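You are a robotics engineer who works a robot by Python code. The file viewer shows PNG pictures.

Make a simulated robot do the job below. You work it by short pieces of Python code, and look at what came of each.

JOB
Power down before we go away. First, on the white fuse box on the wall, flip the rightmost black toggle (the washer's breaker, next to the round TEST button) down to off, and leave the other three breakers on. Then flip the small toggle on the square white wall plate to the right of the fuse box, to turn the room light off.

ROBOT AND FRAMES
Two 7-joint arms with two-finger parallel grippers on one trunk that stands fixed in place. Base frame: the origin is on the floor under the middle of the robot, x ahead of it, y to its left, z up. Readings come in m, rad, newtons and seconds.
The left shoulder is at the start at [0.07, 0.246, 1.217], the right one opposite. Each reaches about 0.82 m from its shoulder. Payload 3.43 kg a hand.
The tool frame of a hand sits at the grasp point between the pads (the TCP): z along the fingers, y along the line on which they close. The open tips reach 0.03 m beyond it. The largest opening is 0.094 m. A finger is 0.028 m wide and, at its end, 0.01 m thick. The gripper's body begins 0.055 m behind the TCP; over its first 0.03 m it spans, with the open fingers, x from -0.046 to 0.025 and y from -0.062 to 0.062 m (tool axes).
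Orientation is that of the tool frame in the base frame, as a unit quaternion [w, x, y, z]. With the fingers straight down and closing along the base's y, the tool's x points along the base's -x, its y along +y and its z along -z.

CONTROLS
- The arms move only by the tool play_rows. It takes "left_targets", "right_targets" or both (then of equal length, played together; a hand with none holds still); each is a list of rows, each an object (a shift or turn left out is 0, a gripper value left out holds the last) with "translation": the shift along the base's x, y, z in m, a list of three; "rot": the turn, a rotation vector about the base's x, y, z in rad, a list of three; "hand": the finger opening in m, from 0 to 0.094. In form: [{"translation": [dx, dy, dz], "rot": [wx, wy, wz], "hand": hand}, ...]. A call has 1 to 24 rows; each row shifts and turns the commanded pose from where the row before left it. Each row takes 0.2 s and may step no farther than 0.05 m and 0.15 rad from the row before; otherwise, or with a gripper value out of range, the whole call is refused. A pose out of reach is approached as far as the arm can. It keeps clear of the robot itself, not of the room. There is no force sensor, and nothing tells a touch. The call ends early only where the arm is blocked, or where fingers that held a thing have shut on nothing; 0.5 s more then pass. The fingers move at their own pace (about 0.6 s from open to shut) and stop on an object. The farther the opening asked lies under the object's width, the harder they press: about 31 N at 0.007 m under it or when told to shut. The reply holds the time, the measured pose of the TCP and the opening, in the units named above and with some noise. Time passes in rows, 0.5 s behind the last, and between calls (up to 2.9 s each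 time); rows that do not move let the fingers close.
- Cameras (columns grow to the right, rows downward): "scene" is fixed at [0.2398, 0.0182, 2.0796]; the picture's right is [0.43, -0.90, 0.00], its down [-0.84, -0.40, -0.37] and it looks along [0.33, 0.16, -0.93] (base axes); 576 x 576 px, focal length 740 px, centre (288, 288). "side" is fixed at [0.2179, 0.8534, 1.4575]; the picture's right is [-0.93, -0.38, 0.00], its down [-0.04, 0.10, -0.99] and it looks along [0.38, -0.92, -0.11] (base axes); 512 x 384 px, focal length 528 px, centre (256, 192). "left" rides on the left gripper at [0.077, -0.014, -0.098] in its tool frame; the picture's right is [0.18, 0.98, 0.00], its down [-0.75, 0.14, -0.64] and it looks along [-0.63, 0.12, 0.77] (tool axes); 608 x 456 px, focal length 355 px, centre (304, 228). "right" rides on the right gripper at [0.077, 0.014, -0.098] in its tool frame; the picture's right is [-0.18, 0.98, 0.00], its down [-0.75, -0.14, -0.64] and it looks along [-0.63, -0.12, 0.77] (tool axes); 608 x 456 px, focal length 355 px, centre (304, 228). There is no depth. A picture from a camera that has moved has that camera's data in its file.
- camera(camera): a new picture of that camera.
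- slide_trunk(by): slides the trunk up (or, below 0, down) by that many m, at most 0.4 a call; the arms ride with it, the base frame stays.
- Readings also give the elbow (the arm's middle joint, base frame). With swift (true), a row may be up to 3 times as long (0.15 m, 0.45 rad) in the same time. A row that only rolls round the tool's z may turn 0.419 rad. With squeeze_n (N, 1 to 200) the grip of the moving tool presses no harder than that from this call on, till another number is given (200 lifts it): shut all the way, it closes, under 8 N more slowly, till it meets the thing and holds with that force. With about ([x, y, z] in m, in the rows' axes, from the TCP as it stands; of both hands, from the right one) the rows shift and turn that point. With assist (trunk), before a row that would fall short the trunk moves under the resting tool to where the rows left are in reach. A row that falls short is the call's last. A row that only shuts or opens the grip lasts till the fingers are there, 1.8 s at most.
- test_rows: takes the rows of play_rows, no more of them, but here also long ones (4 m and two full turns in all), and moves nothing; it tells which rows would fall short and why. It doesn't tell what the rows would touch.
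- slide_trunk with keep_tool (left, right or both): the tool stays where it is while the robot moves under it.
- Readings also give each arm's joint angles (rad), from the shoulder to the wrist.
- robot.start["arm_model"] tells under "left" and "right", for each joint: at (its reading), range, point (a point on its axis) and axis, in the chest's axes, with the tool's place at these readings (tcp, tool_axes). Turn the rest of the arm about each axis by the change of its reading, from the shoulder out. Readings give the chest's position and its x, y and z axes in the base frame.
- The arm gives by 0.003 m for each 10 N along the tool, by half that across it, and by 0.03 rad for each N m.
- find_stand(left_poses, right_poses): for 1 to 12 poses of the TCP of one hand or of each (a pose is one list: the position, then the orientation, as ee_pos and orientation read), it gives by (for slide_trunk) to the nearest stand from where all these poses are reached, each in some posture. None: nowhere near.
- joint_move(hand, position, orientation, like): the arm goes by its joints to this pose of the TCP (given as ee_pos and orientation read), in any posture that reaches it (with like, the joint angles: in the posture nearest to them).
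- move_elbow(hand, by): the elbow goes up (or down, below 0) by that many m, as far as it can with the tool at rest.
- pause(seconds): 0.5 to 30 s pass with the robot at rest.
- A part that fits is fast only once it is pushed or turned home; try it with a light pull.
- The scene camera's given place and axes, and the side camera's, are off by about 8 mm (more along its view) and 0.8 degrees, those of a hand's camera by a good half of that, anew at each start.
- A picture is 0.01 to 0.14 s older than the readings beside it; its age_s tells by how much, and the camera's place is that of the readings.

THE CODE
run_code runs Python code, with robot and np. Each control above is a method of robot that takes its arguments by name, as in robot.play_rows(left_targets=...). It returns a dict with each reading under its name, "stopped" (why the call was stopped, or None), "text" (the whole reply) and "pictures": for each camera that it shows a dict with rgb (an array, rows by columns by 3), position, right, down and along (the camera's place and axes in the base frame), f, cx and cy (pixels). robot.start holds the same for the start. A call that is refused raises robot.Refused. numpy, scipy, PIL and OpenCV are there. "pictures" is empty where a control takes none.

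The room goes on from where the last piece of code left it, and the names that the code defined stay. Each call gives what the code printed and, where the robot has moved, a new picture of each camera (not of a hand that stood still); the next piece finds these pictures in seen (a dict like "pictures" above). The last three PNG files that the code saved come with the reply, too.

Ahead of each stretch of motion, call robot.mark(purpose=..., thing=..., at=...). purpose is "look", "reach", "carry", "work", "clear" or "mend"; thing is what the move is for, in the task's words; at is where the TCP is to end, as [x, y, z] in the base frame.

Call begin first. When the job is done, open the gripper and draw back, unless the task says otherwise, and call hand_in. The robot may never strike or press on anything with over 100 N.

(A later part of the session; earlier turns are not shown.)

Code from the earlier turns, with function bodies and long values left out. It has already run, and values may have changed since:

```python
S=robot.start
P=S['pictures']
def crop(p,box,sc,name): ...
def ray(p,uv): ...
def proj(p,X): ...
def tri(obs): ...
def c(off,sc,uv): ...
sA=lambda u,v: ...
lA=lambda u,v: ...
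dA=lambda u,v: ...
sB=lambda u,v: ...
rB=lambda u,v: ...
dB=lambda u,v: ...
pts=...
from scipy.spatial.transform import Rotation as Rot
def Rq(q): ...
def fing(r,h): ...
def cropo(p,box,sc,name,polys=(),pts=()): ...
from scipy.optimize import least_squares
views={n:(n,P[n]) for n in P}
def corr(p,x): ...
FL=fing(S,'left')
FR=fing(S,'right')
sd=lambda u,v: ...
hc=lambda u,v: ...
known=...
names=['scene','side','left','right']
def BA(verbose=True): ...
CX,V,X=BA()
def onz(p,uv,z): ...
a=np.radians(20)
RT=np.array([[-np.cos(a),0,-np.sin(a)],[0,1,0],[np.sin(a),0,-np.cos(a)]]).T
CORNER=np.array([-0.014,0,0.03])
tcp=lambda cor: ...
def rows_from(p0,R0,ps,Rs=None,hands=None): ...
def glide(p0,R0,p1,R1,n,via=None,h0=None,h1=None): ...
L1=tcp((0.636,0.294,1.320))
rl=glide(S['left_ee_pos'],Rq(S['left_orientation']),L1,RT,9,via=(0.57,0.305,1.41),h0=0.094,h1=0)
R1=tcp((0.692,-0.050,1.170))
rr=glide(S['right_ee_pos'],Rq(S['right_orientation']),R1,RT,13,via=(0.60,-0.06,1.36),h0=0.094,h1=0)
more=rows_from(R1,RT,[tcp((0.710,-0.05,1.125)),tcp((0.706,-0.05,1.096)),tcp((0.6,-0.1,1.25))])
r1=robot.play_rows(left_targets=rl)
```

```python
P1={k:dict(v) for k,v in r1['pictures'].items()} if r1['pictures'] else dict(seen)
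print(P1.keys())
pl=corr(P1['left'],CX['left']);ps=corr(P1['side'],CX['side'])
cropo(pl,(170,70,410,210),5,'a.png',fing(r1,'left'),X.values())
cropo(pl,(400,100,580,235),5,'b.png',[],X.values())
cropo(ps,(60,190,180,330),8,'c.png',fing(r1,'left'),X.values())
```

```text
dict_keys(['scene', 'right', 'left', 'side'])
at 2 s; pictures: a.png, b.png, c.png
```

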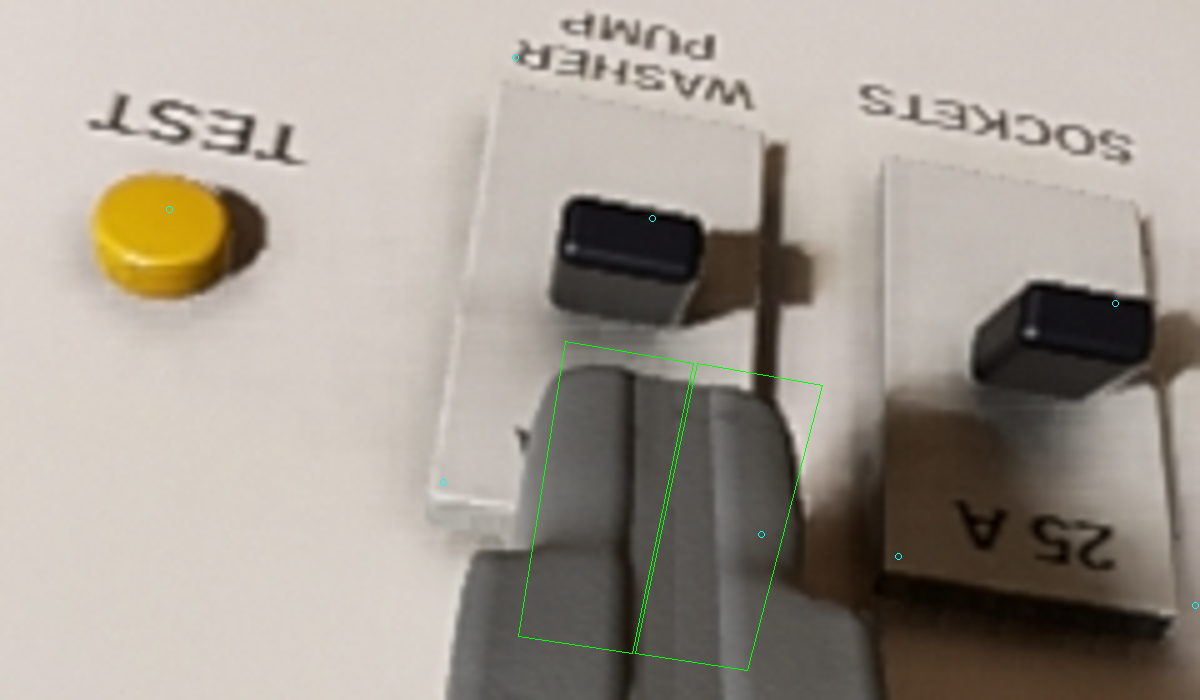

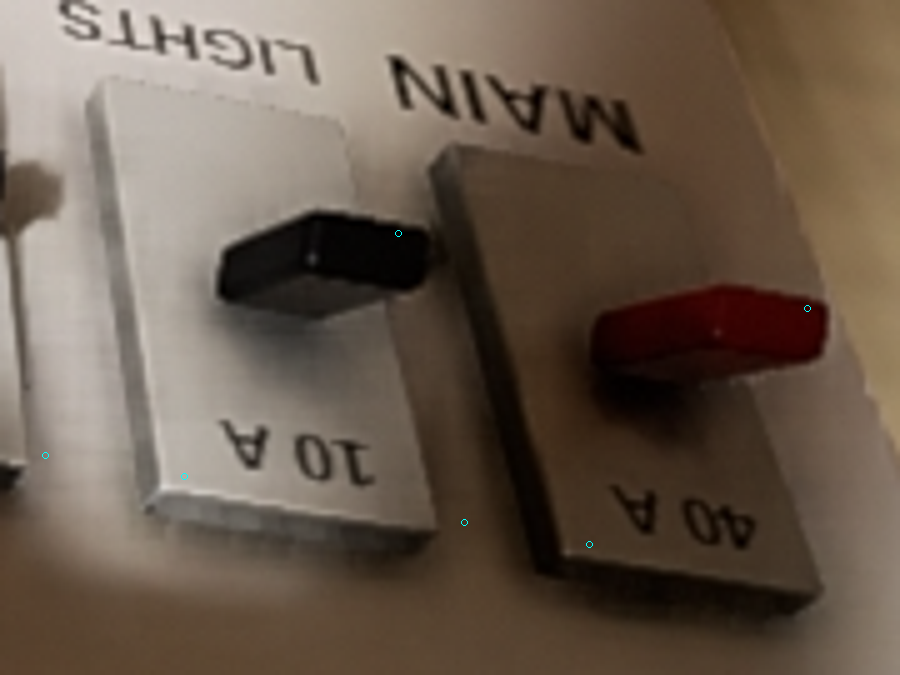

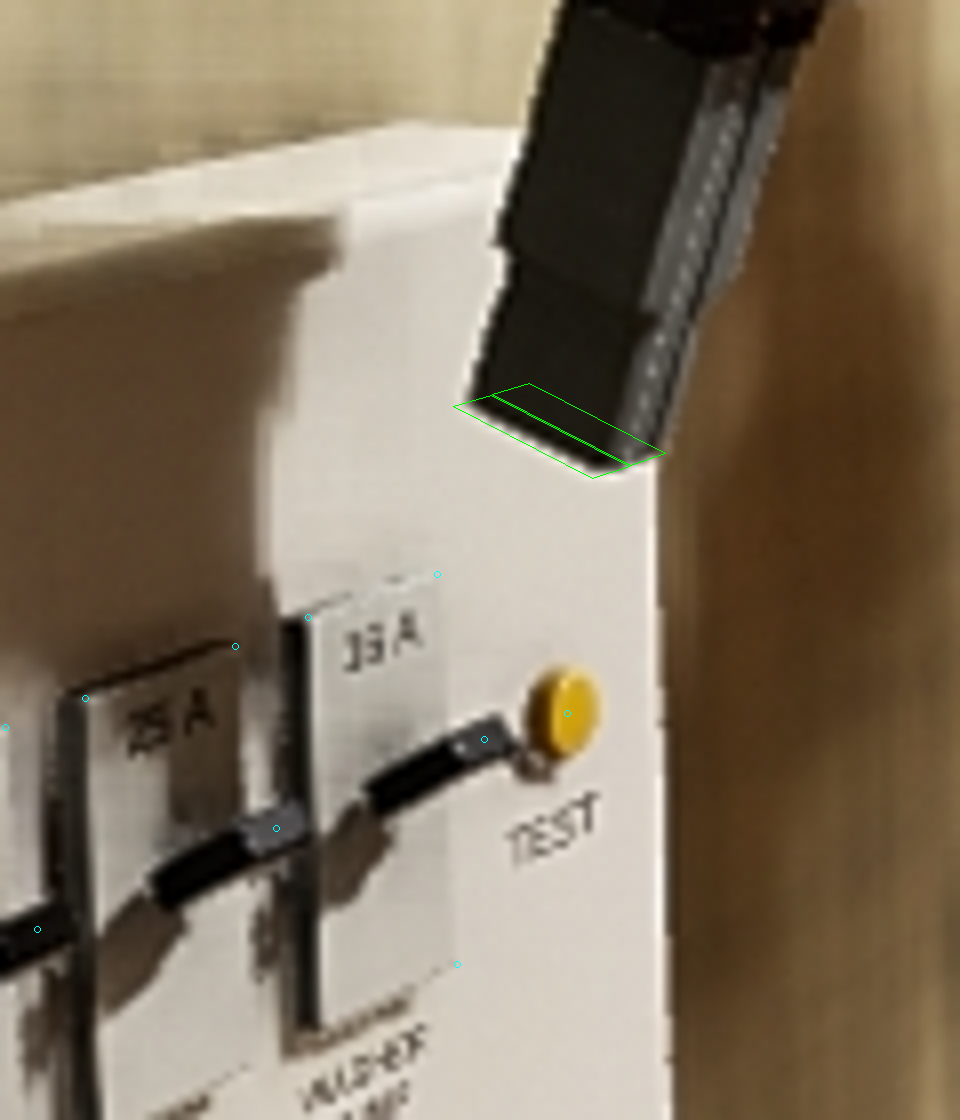

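```python
views['l1']=('left',P1['left'])
A1=lambda u,v:('l1',c((170,70),5,(u,v)));B1=lambda u,v:('l1',c((400,100),5,(u,v)))
for k,o in {'wash_tip':A1(632,233),'sock_tip':A1(1090,317),'light_tip':B1(370,246),'main_tip':B1(773,318),'w_TR':A1(430,493),'w_BR':A1(502,78),'s_TR':A1(880,570),'s_TL':A1(1177,617),'l_TR':B1(160,488),'l_TL':B1(438,533),'m_TR':B1(562,555),'test':A1(157,220)}.items(): pts[k].append(o)
F1=fing(r1,'left')
known.append(('l1',(F1[0][0]+F1[1][0])/2,A1(672,380)[1],2))
known.append(('side',np.mean(F1[0]+F1[1],axis=0),c((60,190),8,(563,429)),.8))
CX,V,X=BA()
```

```text
cost 30.363684075371182
scene [-0.0078  0.0117  0.001  -0.0225  0.018   0.0079]
side [-0.0006 -0.0015 -0.0057 -0.0036  0.0003  0.0026]
left [ 0.0022 -0.0013 -0.0005 -0.009   0.0012  0.0027]
right [ 0.0045 -0.0006  0.0064 -0.0065 -0.0118  0.0024]
wash_tip [0.6425 0.2927 1.2613] [0.0011 0.0007 0.0011] [[0.4, 0.5], [0.1, 0.3], [0.0, -0.1], [0.4, 0.1]]
sock_tip [0.6431 0.3447 1.2612] [0.0011 0.0007 0.0011] [[0.5, 0.6], [0.1, 0.4], [-0.0, -0.0], [0.5, 0.0]]
light_tip [0.6435 0.3967 1.2612] [0.0011 0.0008 0.001 ] [[0.0, 0.1], [-0.3, 0.3], [-0.1, 0.1], [0.4, -0.2]]
main_tip [0.6438 0.4489 1.2612] [0.0012 0.0009 0.0011] [[0.3, -0.1], [-0.3, -0.3], [-0.3, -0.1], [0.6, 0.0]]
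w_TL [0.6635 0.3103 1.2845] [0.0012 0.0009 0.0011] [[-0.8, -0.3], [-0.9, 0.1], [-0.0, 0.5]]
w_TR [0.6646 0.2746 1.2832] [0.0012 0.0006 0.001 ] [[-0.2, 0.2], [-0.3, -0.3], [-0.6, -0.1], [-0.0, 0.2]]
w_BR [0.6631 0.2753 1.2148] [0.0013 0.0008 0.0013] [[0.4, -1.9], [0.2, -0.6], [0.2, -0.2], [0.1, -0.8]]
s_TL [0.6642 0.3618 1.2843] [0.0012 0.0008 0.001 ] [[-0.8, -0.3], [-0.6, 0.1], [-0.0, 0.2], [-0.1, -0.3]]
s_TR [0.665  0.3265 1.2835] [0.0012 0.0007 0.001 ] [[0.1, 0.1], [0.1, 0.3], [0.1, -0.0], [0.1, -0.3]]
l_TL [0.6645 0.4143 1.2843] [0.0012 0.0009 0.001 ] [[-0.4, -0.7], [-0.6, 0.1], [0.3, 0.3], [0.3, -0.3]]
l_TR [0.6644 0.3788 1.2841] [0.0012 0.0008 0.001 ] [[0.3, 0.3], [0.0, -0.1], [-0.5, -0.5], [0.3, -0.3]]
m_TR [0.6648 0.4308 1.2844] [0.0012 0.0009 0.001 ] [[0.4, 0.4], [0.2, 0.2], [-0.3, -0.3], [0.3, -0.4]]
test [0.6649 0.2382 1.2491] [0.0013 0.0007 0.0012] [[0.2, 0.3], [0.2, 0.0], [0.4, 0.4]]
p_TL [ 0.7201 -0.014   1.1372] [0.0019 0.0017 0.002 ] [[-0.3, 0.1], [-0.2, 0.4], [0.1, 0.1]]
p_TR [ 0.7209 -0.0925  1.1358] [0.0021 0.0019 0.0022] [[-0.2, -0.1], [-0.2, 0.1], [0.0, -0.0]]
p_BL [ 0.7209 -0.0157  1.0599] [0.0021 0.0019 0.0024] [[0.0, 0.1], [-0.3, 0.1], [0.5, -0.4], [0.6, 0.1]]
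p_BR [ 0.7209 -0.0929  1.0595] [0.0022 0.0022 0.0025] [[0.2, -0.3], [0.1, -0.3], [0.2, 0.0]]
p_tip [ 0.7007 -0.0532  1.1099] [0.002  0.0018 0.0022] [[0.0, 0.1], [0.0, 0.1], [-0.0, 0.0]]
[('side', [0.7, 0.0]), ('side', [0.3, -0.2]), ('side', [0.0, -0.0]), ('side', [-0.6, 0.3]), ('side', [-0.2, 0.2]), ('scene', [-1.9, -0.6]), ('scene', [0.2, -0.8]), ('scene', [0.2, 0.8]), ('left', [0.6, 2.1]), ('left', [0.9, 1.3]), ('left', [-2.9, -0.6]), ('left', [-4.2, 0.0]), ('right', [0.4, 0.1]), ('right', [1.1, -0.3]), ('right', [0.2, -0.8]), ('right', [0.2, 0.3]), ('l1', [2.9, -2.0]), ('side', [0.6, 0.4])]
at 2 s; pictures: none, as the robot has not moved
```

```python
y=0.2922
path=[(0.641,0.2935,1.312),(0.650,0.2926,1.295),(0.655,y,1.279),(0.655,y,1.269),(0.653,y,1.262),(0.652,y,1.256),(0.652,y,1.252),(0.652,y,1.249)]
L2=tcp(path[-1])
robot.mark(purpose='work',thing="rightmost black toggle (the washer's breaker)",at=L2.tolist())
r2=robot.play_rows(left_targets=rows_from(L1,RT,[tcp(q) for q in path]))
print(r2['text'],L2)
P2=r2['pictures']
cropo(corr(P2['side'],CX['side']),(40,230,170,350),8,'a.png')
cropo(corr(P2['left'],CX['left']),(150,60,608,330),2,'b.png')
```

```text
time_s: 4.4
left_ee_pos: [0.6287, 0.2942, 1.2728]
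left_orientation: [0.174, 0.0, 0.985, 0.0]
left_width: 0.0003
left_joint angles: [2.588, -0.225, -0.468, 1.206, 0.939, -1.395, 0.031]
left_elbow: [0.2437, 0.1923, 1.4462]
right_ee_pos: [0.436, -0.1147, 1.4772]
right_orientation: [0.001, -0.001, 1.0, -0.001]
right_width: 0.0941
right_joint angles: [2.836, 0.021, 0.588, 0.829, 1.066, -2.84, 1.738]
right_elbow: [0.1788, -0.2386, 1.4829]
left joints allow a turn about the tool's z of: [4.014, -1.222]
trunk travel left (down, up): [-0.797, 0.043]
chest position: [0.0002, 0.001, 1.215]
chest axes: [[1.0, -0.0001, -0.0001], [0.0001, 1.0, 0.0], [0.0001, 0.0, 1.0]] [0.6285837 0.2922    1.2724025]
Traceback (most recent call last):
  File "code11", line 9, in <module>
    cropo(corr(P2['side'],CX['side']),(40,230,170,350),8,'a.png')
               ~~^^^^^^^^
KeyError: 'side'
at 4 s; pictures: scene, left, side
```

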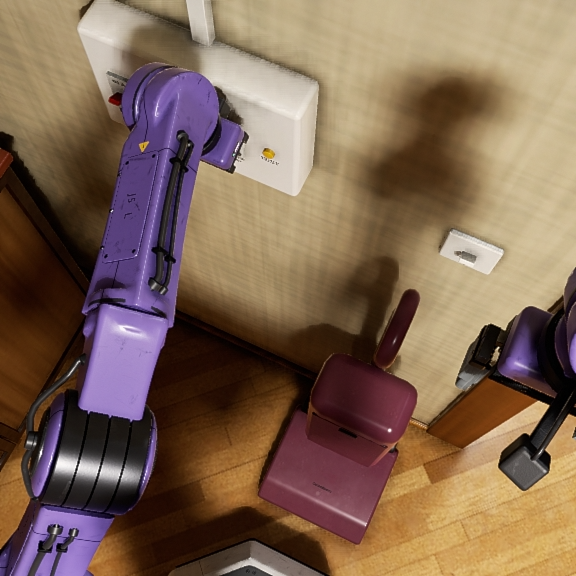

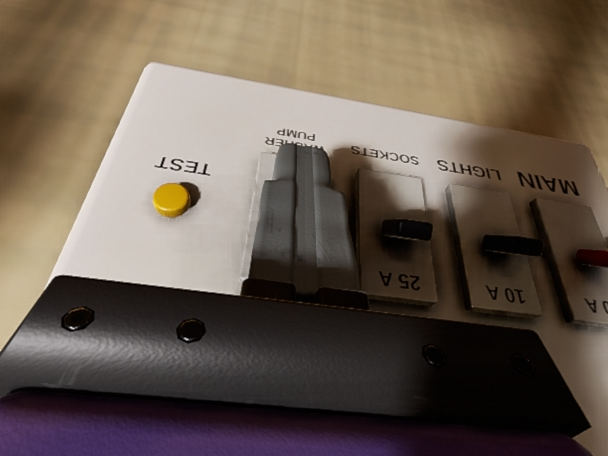

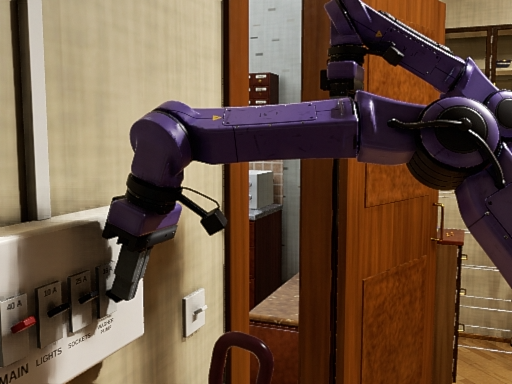

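```python
P2=dict(seen)
ps=corr(P2['side'],CX['side'])
q=dict(ps);q['rgb']=(255*(np.asarray(ps['rgb'])/255.)**0.55)
cropo(q,(70,255,150,335),12,'a.png',[],[(0.6425,0.2927,1.2377),(0.664,0.2927,1.2495)])
```

```text
at 4 s; pictures: a.png
```

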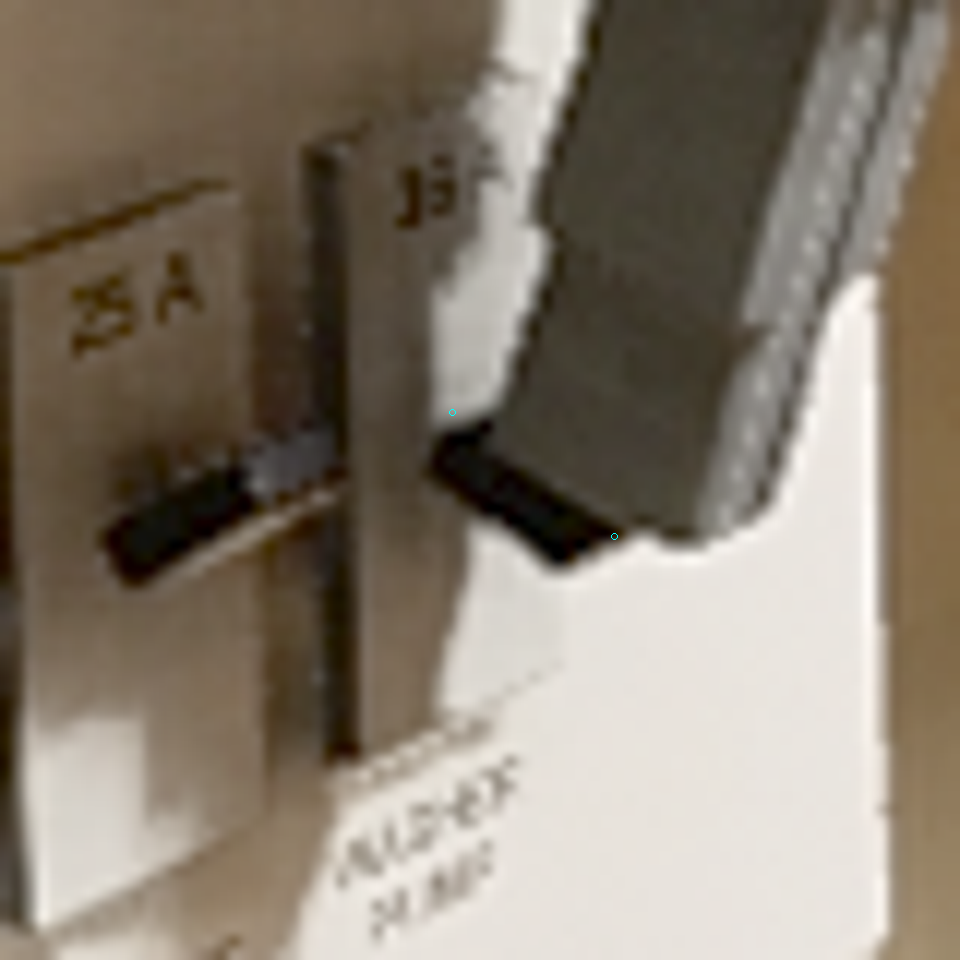

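```python
L3=tcp((0.555,0.30,1.355))
robot.mark(purpose='clear',thing="rightmost black toggle (the washer's breaker)",at=L3.tolist())
r3=robot.play_rows(left_targets=glide(L2,RT,L3,RT,7))
print(r3['stopped'],r3['left_ee_pos'])
if r3['stopped'] is None:
    R1=tcp((0.694,-0.054,1.168))
    rr=glide(r3['right_ee_pos'],Rq(r3['right_orientation']),R1,RT,13,via=(0.59,-0.065,1.36),h0=0.094,h1=0)
    robot.mark(purpose='reach',thing="small toggle on the square white wall plate",at=R1.tolist())
    r4=robot.play_rows(right_targets=rr)
    print(r4['text'],R1)
```

```text
None [0.5312, 0.3, 1.3787]
time_s: 9.4
left_ee_pos: [0.5309, 0.3, 1.3788]
left_orientation: [0.174, 0.0, 0.985, 0.0]
left_width: 0.0003
left_joint angles: [2.929, -0.239, -0.45, 1.349, 0.925, -1.635, 0.112]
left_elbow: [0.158, 0.1903, 1.4921]
right_ee_pos: [0.6702, -0.0537, 1.1919]
right_orientation: [0.174, -0.002, 0.985, 0.003]
right_width: 0.0001
right_joint angles: [2.302, -0.129, 0.475, 0.897, -0.059, -1.323, 0.867]
right_elbow: [0.2987, -0.1995, 1.387]
right joints allow a turn about the tool's z of: [2.094, -4.189]
trunk travel left (down, up): [-0.797, 0.043]
chest position: [0.0002, 0.0009, 1.2153]
chest axes: [[1.0, 0.0, -0.0001], [0.0, 1.0, 0.0], [0.0001, 0.0, 1.0]] [ 0.6705837 -0.054      1.1914025]
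at 9 s; pictures: scene, right, left, side
```

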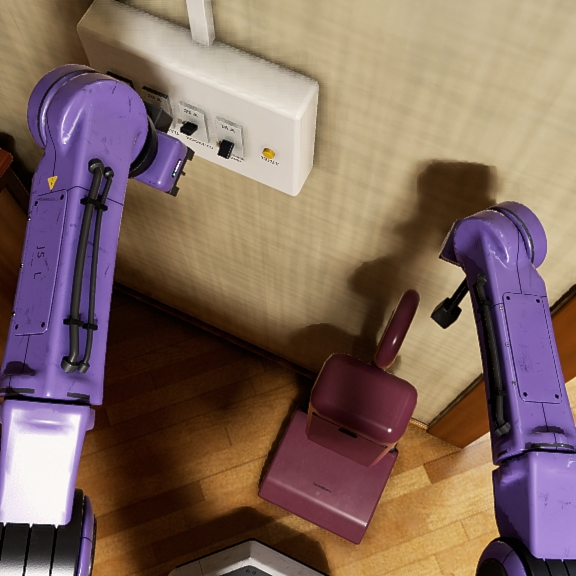

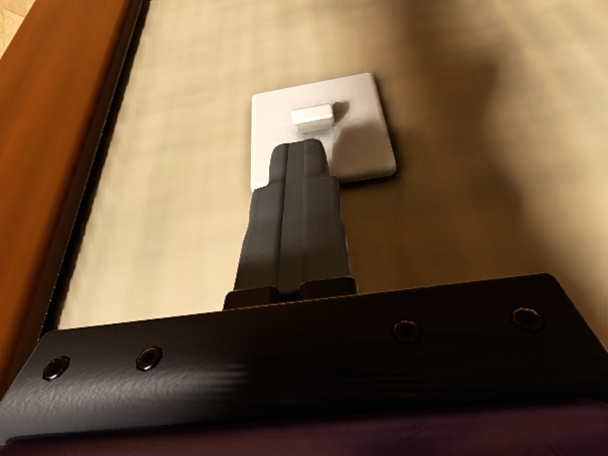

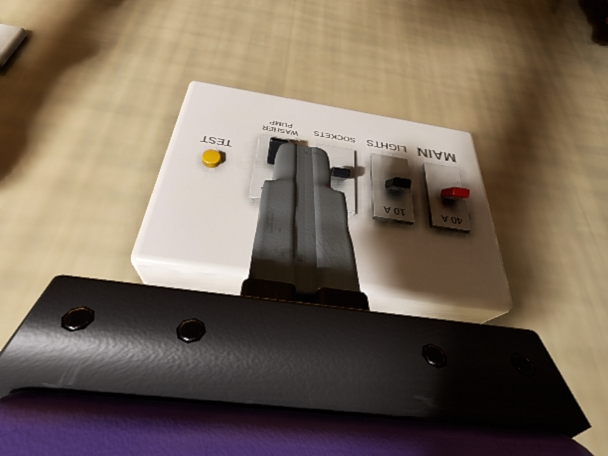

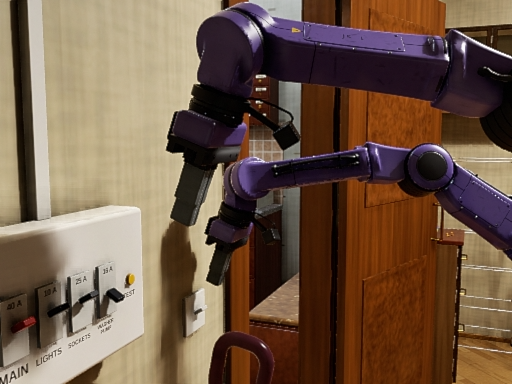

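```python
P4=dict(seen)
pr=corr(P4['right'],CX['right']);ps=corr(P4['side'],CX['side'])
cropo(pr,(235,60,415,205),6,'a.png',fing(r4,'right'),X.values())
cropo(ps,(170,200,290,350),7,'b.png',fing(r4,'right'),X.values())
cropo(ps,(0,245,160,384),6,'c.png')
```

```text
at 9 s; pictures: a.png, b.png, c.png
```

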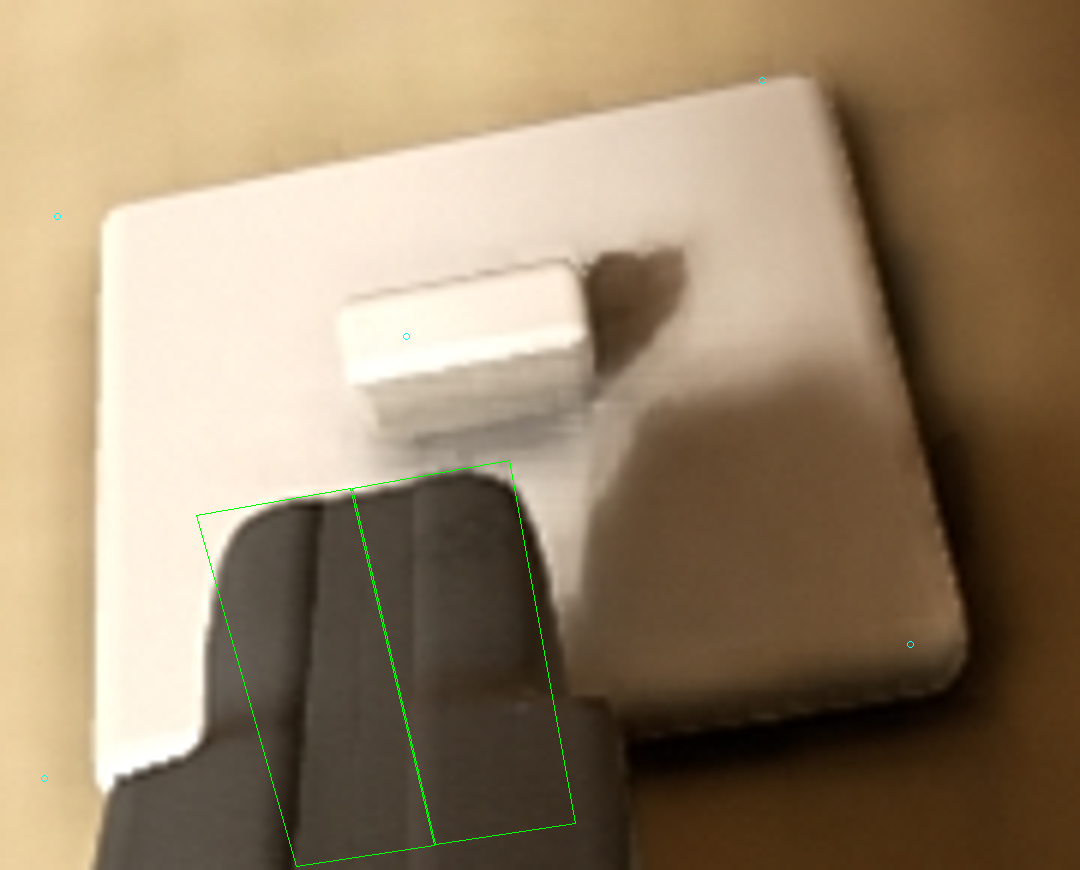

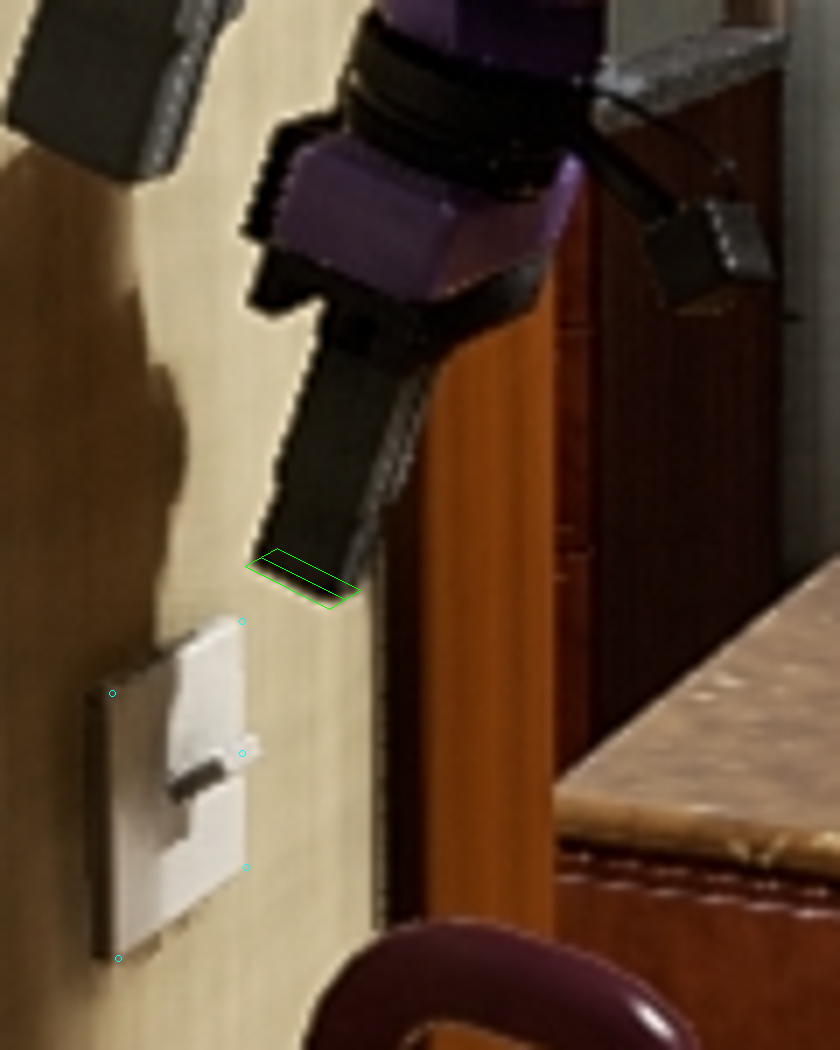

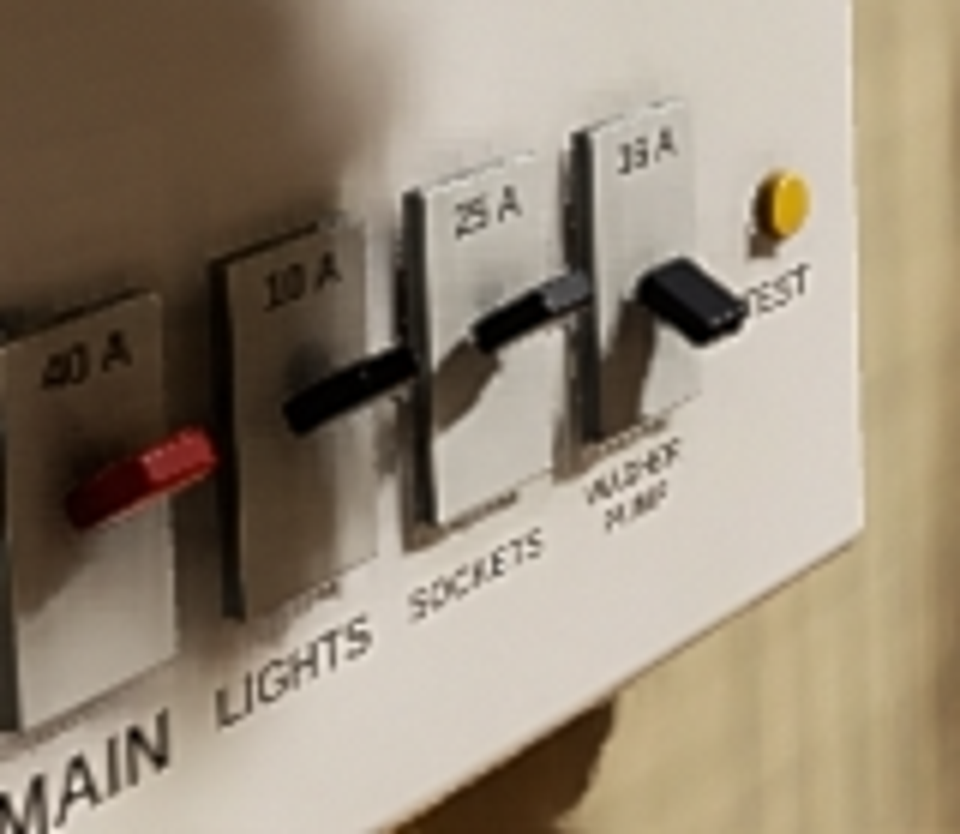

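```python
views['r4']=('right',P4['right'])
A4=lambda u,v:('r4',c((235,60),6,(u,v)))
for k,o in {'p_tip':A4(461,321),'p_BL':A4(812,74),'p_BR':A4(104,210),'p_TL':A4(963,645),'p_TR':A4(97,778)}.items(): pts[k].append(o)
F4=fing(r4,'right')
known.append(('r4',(F4[0][0]+F4[1][0])/2,A4(368,491)[1],1.5))
known.append(('side',np.mean(F4[0]+F4[1],axis=0),c((170,200),7,(303,576)),.6))
CX,V,X=BA(False)
for k in X:
    if k.startswith('p_') or k=='wash_tip':print(k,np.round(X[k],4),[np.round(proj(V[v],X[k])-uv,1).tolist() for v,uv in pts[k]])
```

```text
wash_tip [0.6422 0.2934 1.2617] [[0.5, 0.6], [-0.0, 0.3], [0.1, -0.0], [0.8, 0.2]]
p_TL [ 0.718  -0.0098  1.1392] [[-0.4, -0.1], [-0.4, 0.5], [0.1, -0.1], [0.0, -0.3]]
p_TR [ 0.7188 -0.0873  1.1379] [[-0.3, -0.4], [0.2, 0.1], [-0.1, -0.2], [-0.8, -0.3]]
p_BL [ 0.7181 -0.0107  1.063 ] [[-0.2, 0.3], [-0.3, 0.2], [0.7, -0.8], [1.1, 0.3], [-0.4, 0.0]]
p_BR [ 0.7188 -0.0871  1.062 ] [[0.1, -0.4], [0.5, -0.2], [-0.1, 0.0], [-0.7, -0.2]]
p_tip [ 0.6986 -0.0484  1.1114] [[-0.2, 0.2], [0.2, -0.2], [-0.1, 0.2], [-0.3, 0.5]]
at 9 s; pictures: none, as the robot has not moved
```

```python
y=-0.0486
path=[(0.698,-0.0527,1.161),(0.706,-0.050,1.145),(0.7105,y,1.130),(0.7105,y,1.120),(0.7088,y,1.113),(0.708,y,1.1075),(0.708,y,1.1035),(0.708,y,1.101)]
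R2=tcp(path[-1])
robot.mark(purpose='work',thing="small toggle on the square white wall plate",at=R2.tolist())
r5=robot.play_rows(right_targets=rows_from(R1,RT,[tcp(q) for q in path]))
print(r5['text'],R2)
p=robot.camera(camera='side')['pictures']['side']
q=corr(p,CX['side']);q['rgb']=(255*(np.asarray(p['rgb'])/255.)**0.6)
cropo(q,(170,270,240,345),12,'a.png')
```

```text
time_s: 11.6
left_ee_pos: [0.5301, 0.3007, 1.3794]
left_orientation: [0.174, 0.0, 0.985, 0.0]
left_width: 0.0003
left_joint angles: [2.929, -0.239, -0.45, 1.347, 0.925, -1.635, 0.113]
left_elbow: [0.158, 0.1903, 1.4921]
right_ee_pos: [0.6843, -0.049, 1.125]
right_orientation: [0.175, -0.002, 0.985, 0.002]
right_width: 0.0001
right_joint angles: [2.176, -0.15, 0.457, 0.881, -0.145, -1.194, 0.853]
right_elbow: [0.317, -0.1877, 1.3563]
right joints allow a turn about the tool's z of: [2.094, -4.189]
trunk travel left (down, up): [-0.797, 0.043]
chest position: [-0.0007, 0.0012, 1.2154]
chest axes: [[1.0, 0.0001, 0.0005], [-0.0001, 1.0, -0.0001], [-0.0005, 0.0001, 1.0]] [ 0.6845837 -0.0486     1.1244025]
at 12 s; pictures: scene, right, side, a.png
```

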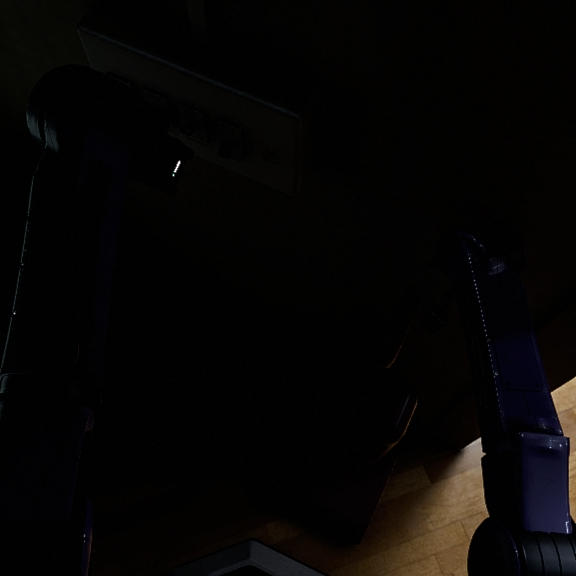

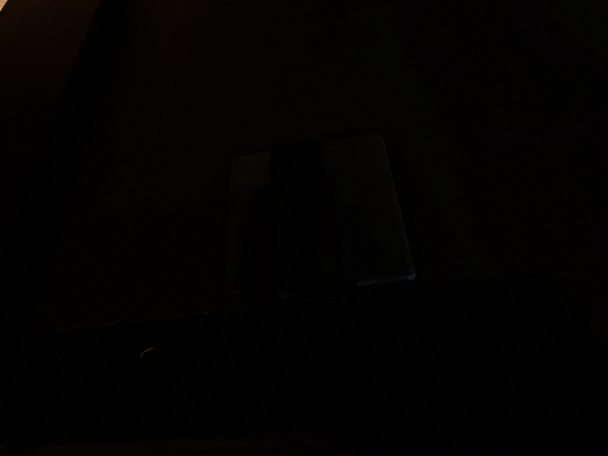

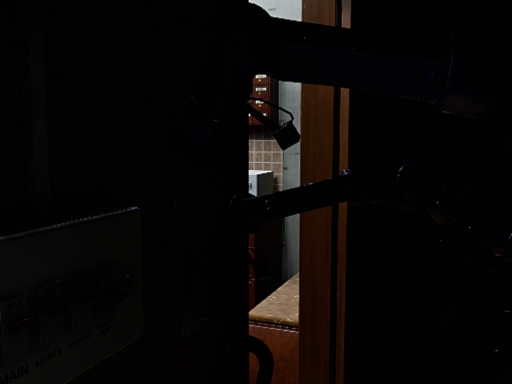

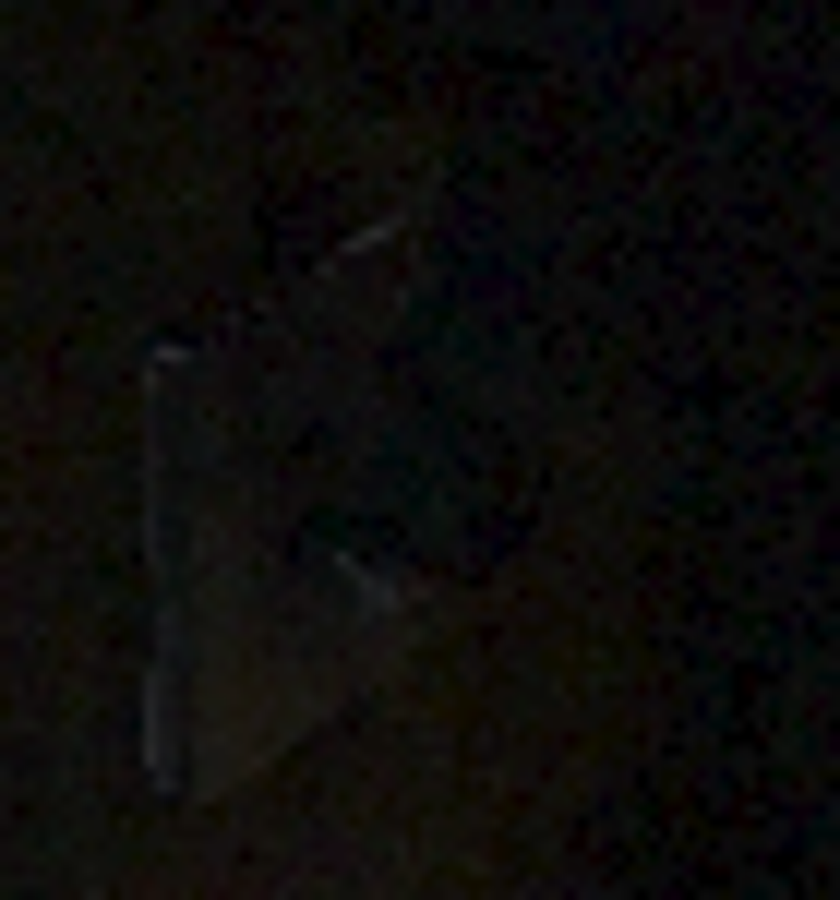

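```python
R3=tcp((0.61,-0.07,1.28))
n=9
rr=glide(R2,RT,R3,RT,n,via=R2+np.array([-0.035,-0.008,0.09]))
ll=glide(L3,RT,L3+np.array([-0.03,0,0]),RT,n)
hs=[0,0,0,0.02,0.045,0.07,0.094,0.094,0.094]
for a_,b_,h in zip(rr,ll,hs): a_['hand']=h;b_['hand']=h
t=robot.test_rows(left_targets=ll,right_targets=rr)['text'];print(t)
if 'every row is in reach' in t:
    robot.mark(purpose='clear',thing="small toggle on the square white wall plate",at=R3.tolist())
    r6=robot.play_rows(left_targets=ll,right_targets=rr)
    print(r6['text'])
    def bright(cam,g,n=6):
        ps=[robot.camera(camera=cam)['pictures'][cam] for _ in range(n)]
        q=dict(ps[0]);q['rgb']=255*np.clip(np.mean([np.asarray(p['rgb'],float) for p in ps],axis=0)*g/255,0,1)**0.8
        return q
    cropo(bright('side',14),(0,230,290,384),4,'a.png')
    cropo(bright('right',12),(200,0,460,220),4,'b.png')
    cropo(bright('scene',14),(60,40,540,560),2,'c.png')
```

```text
every row is in reach
time_s: 13.9
left_ee_pos: [0.5075, 0.3011, 1.3769]
left_orientation: [0.174, 0.0, 0.985, -0.001]
left_width: 0.0942
left_joint angles: [2.962, -0.342, -0.548, 1.45, 1.047, -1.662, 0.03]
left_elbow: [0.1439, 0.1645, 1.4857]
right_ee_pos: [0.5855, -0.0718, 1.306]
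right_orientation: [0.174, 0.002, 0.985, 0.0]
right_width: 0.0934
right_joint angles: [2.674, -0.014, 0.539, 1.183, 0.028, -1.468, 0.96]
right_elbow: [0.2235, -0.227, 1.4651]
left joints allow a turn about the tool's z of: [2.967, 0.0]
right joints allow a turn about the tool's z of: [2.094, -5.061]
trunk travel left (down, up): [-0.797, 0.043]
chest position: [-0.0003, -0.0003, 1.2167]
chest axes: [[1.0, 0.0, 0.0], [0.0, 1.0, -0.0001], [0.0, 0.0001, 1.0]]
at 14 s; pictures: scene, right, left, side, a.png, b.png, c.png
```

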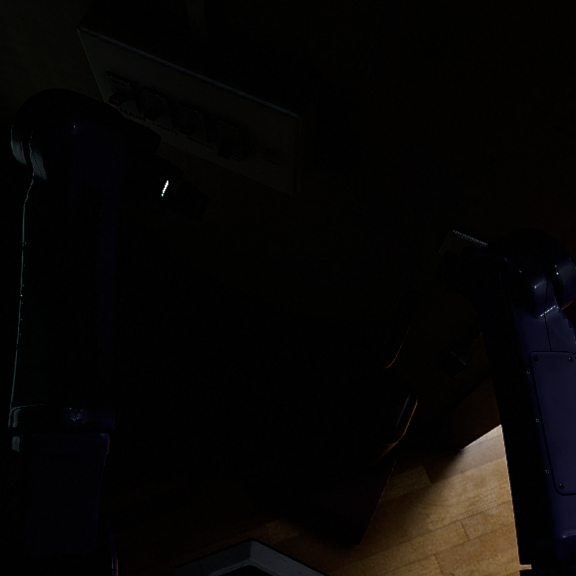

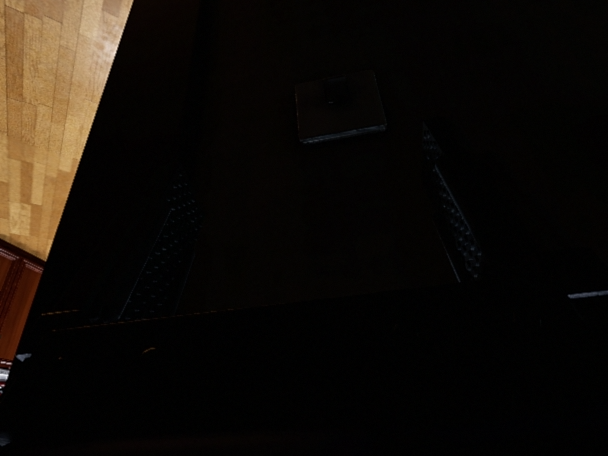

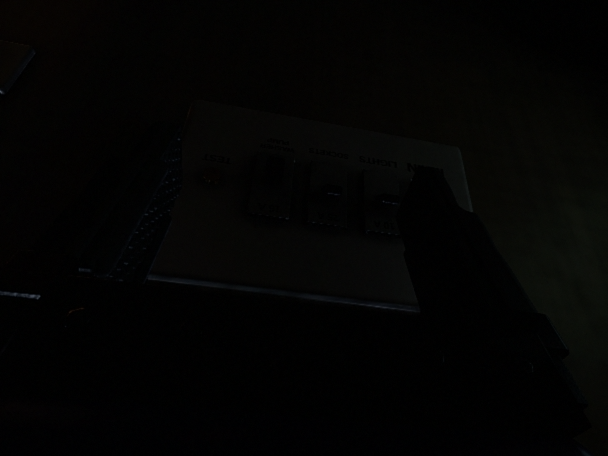

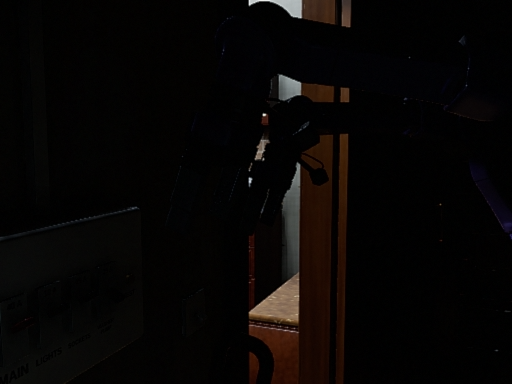

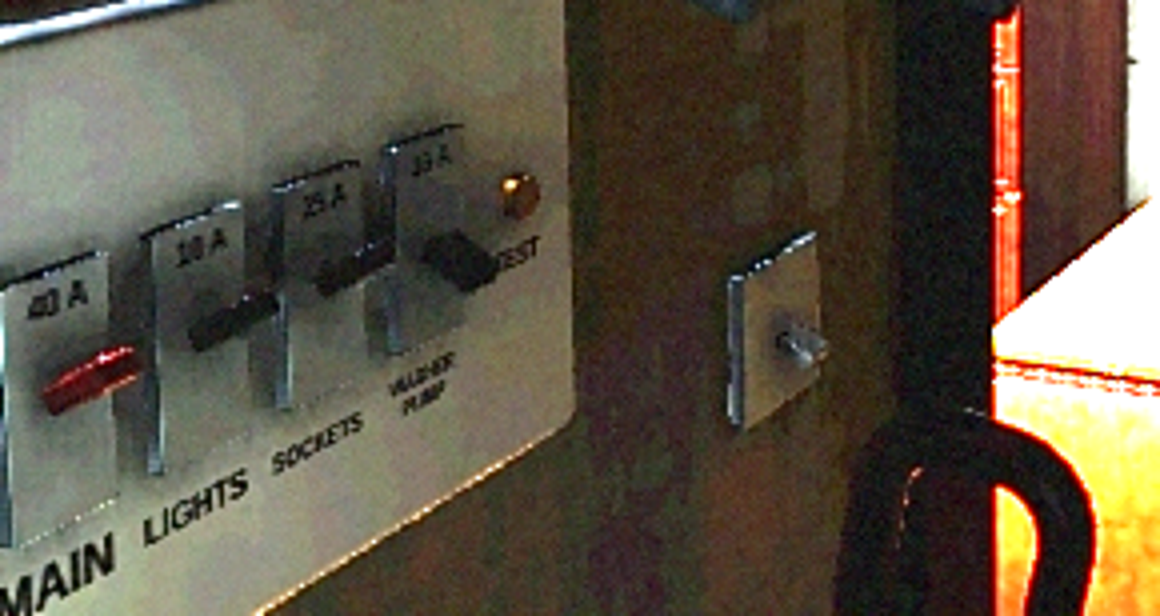

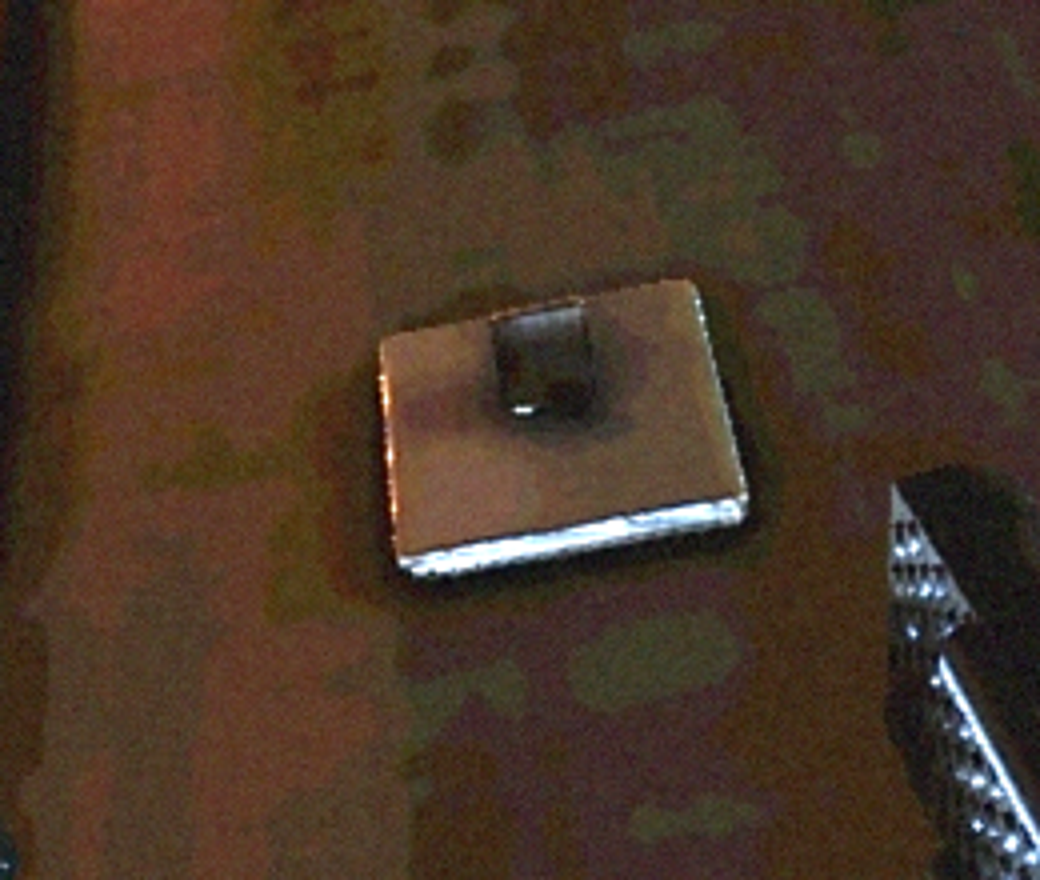

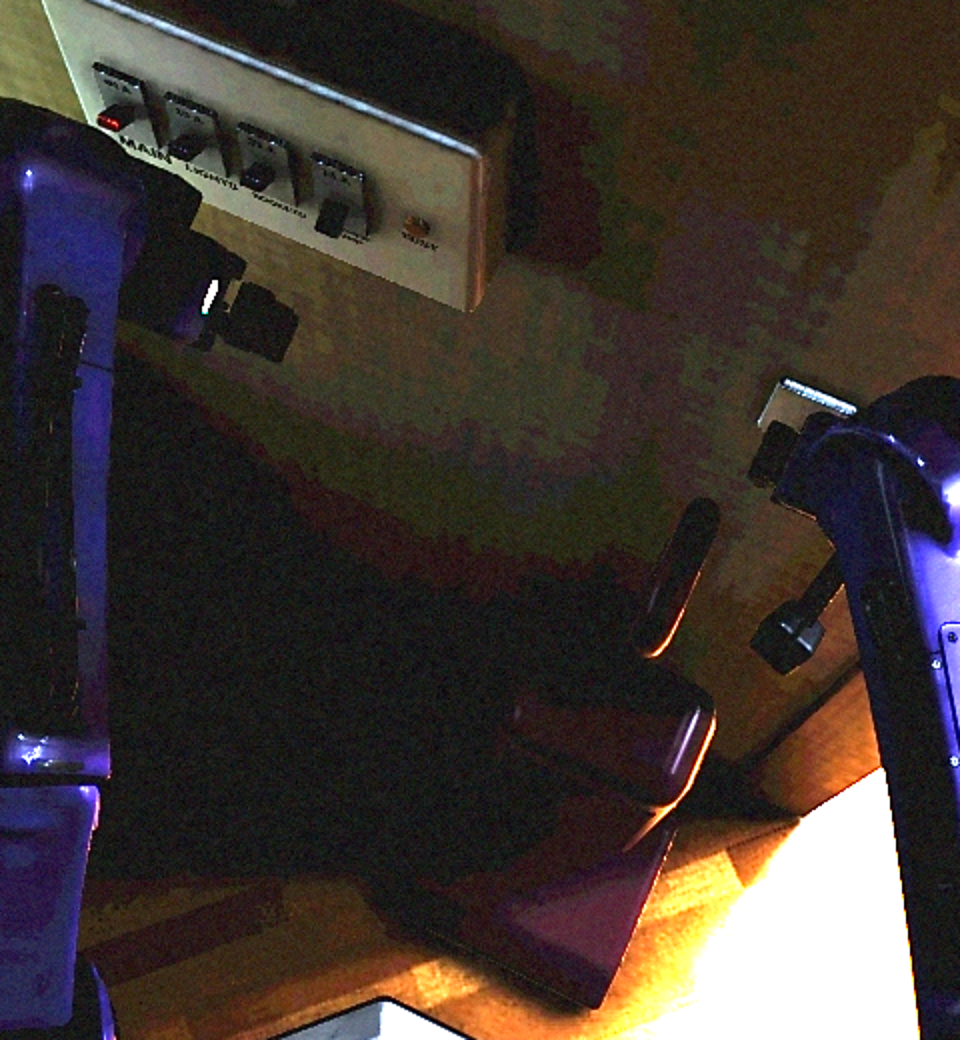

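Request:
hand_in()

```text
Handed in.
```

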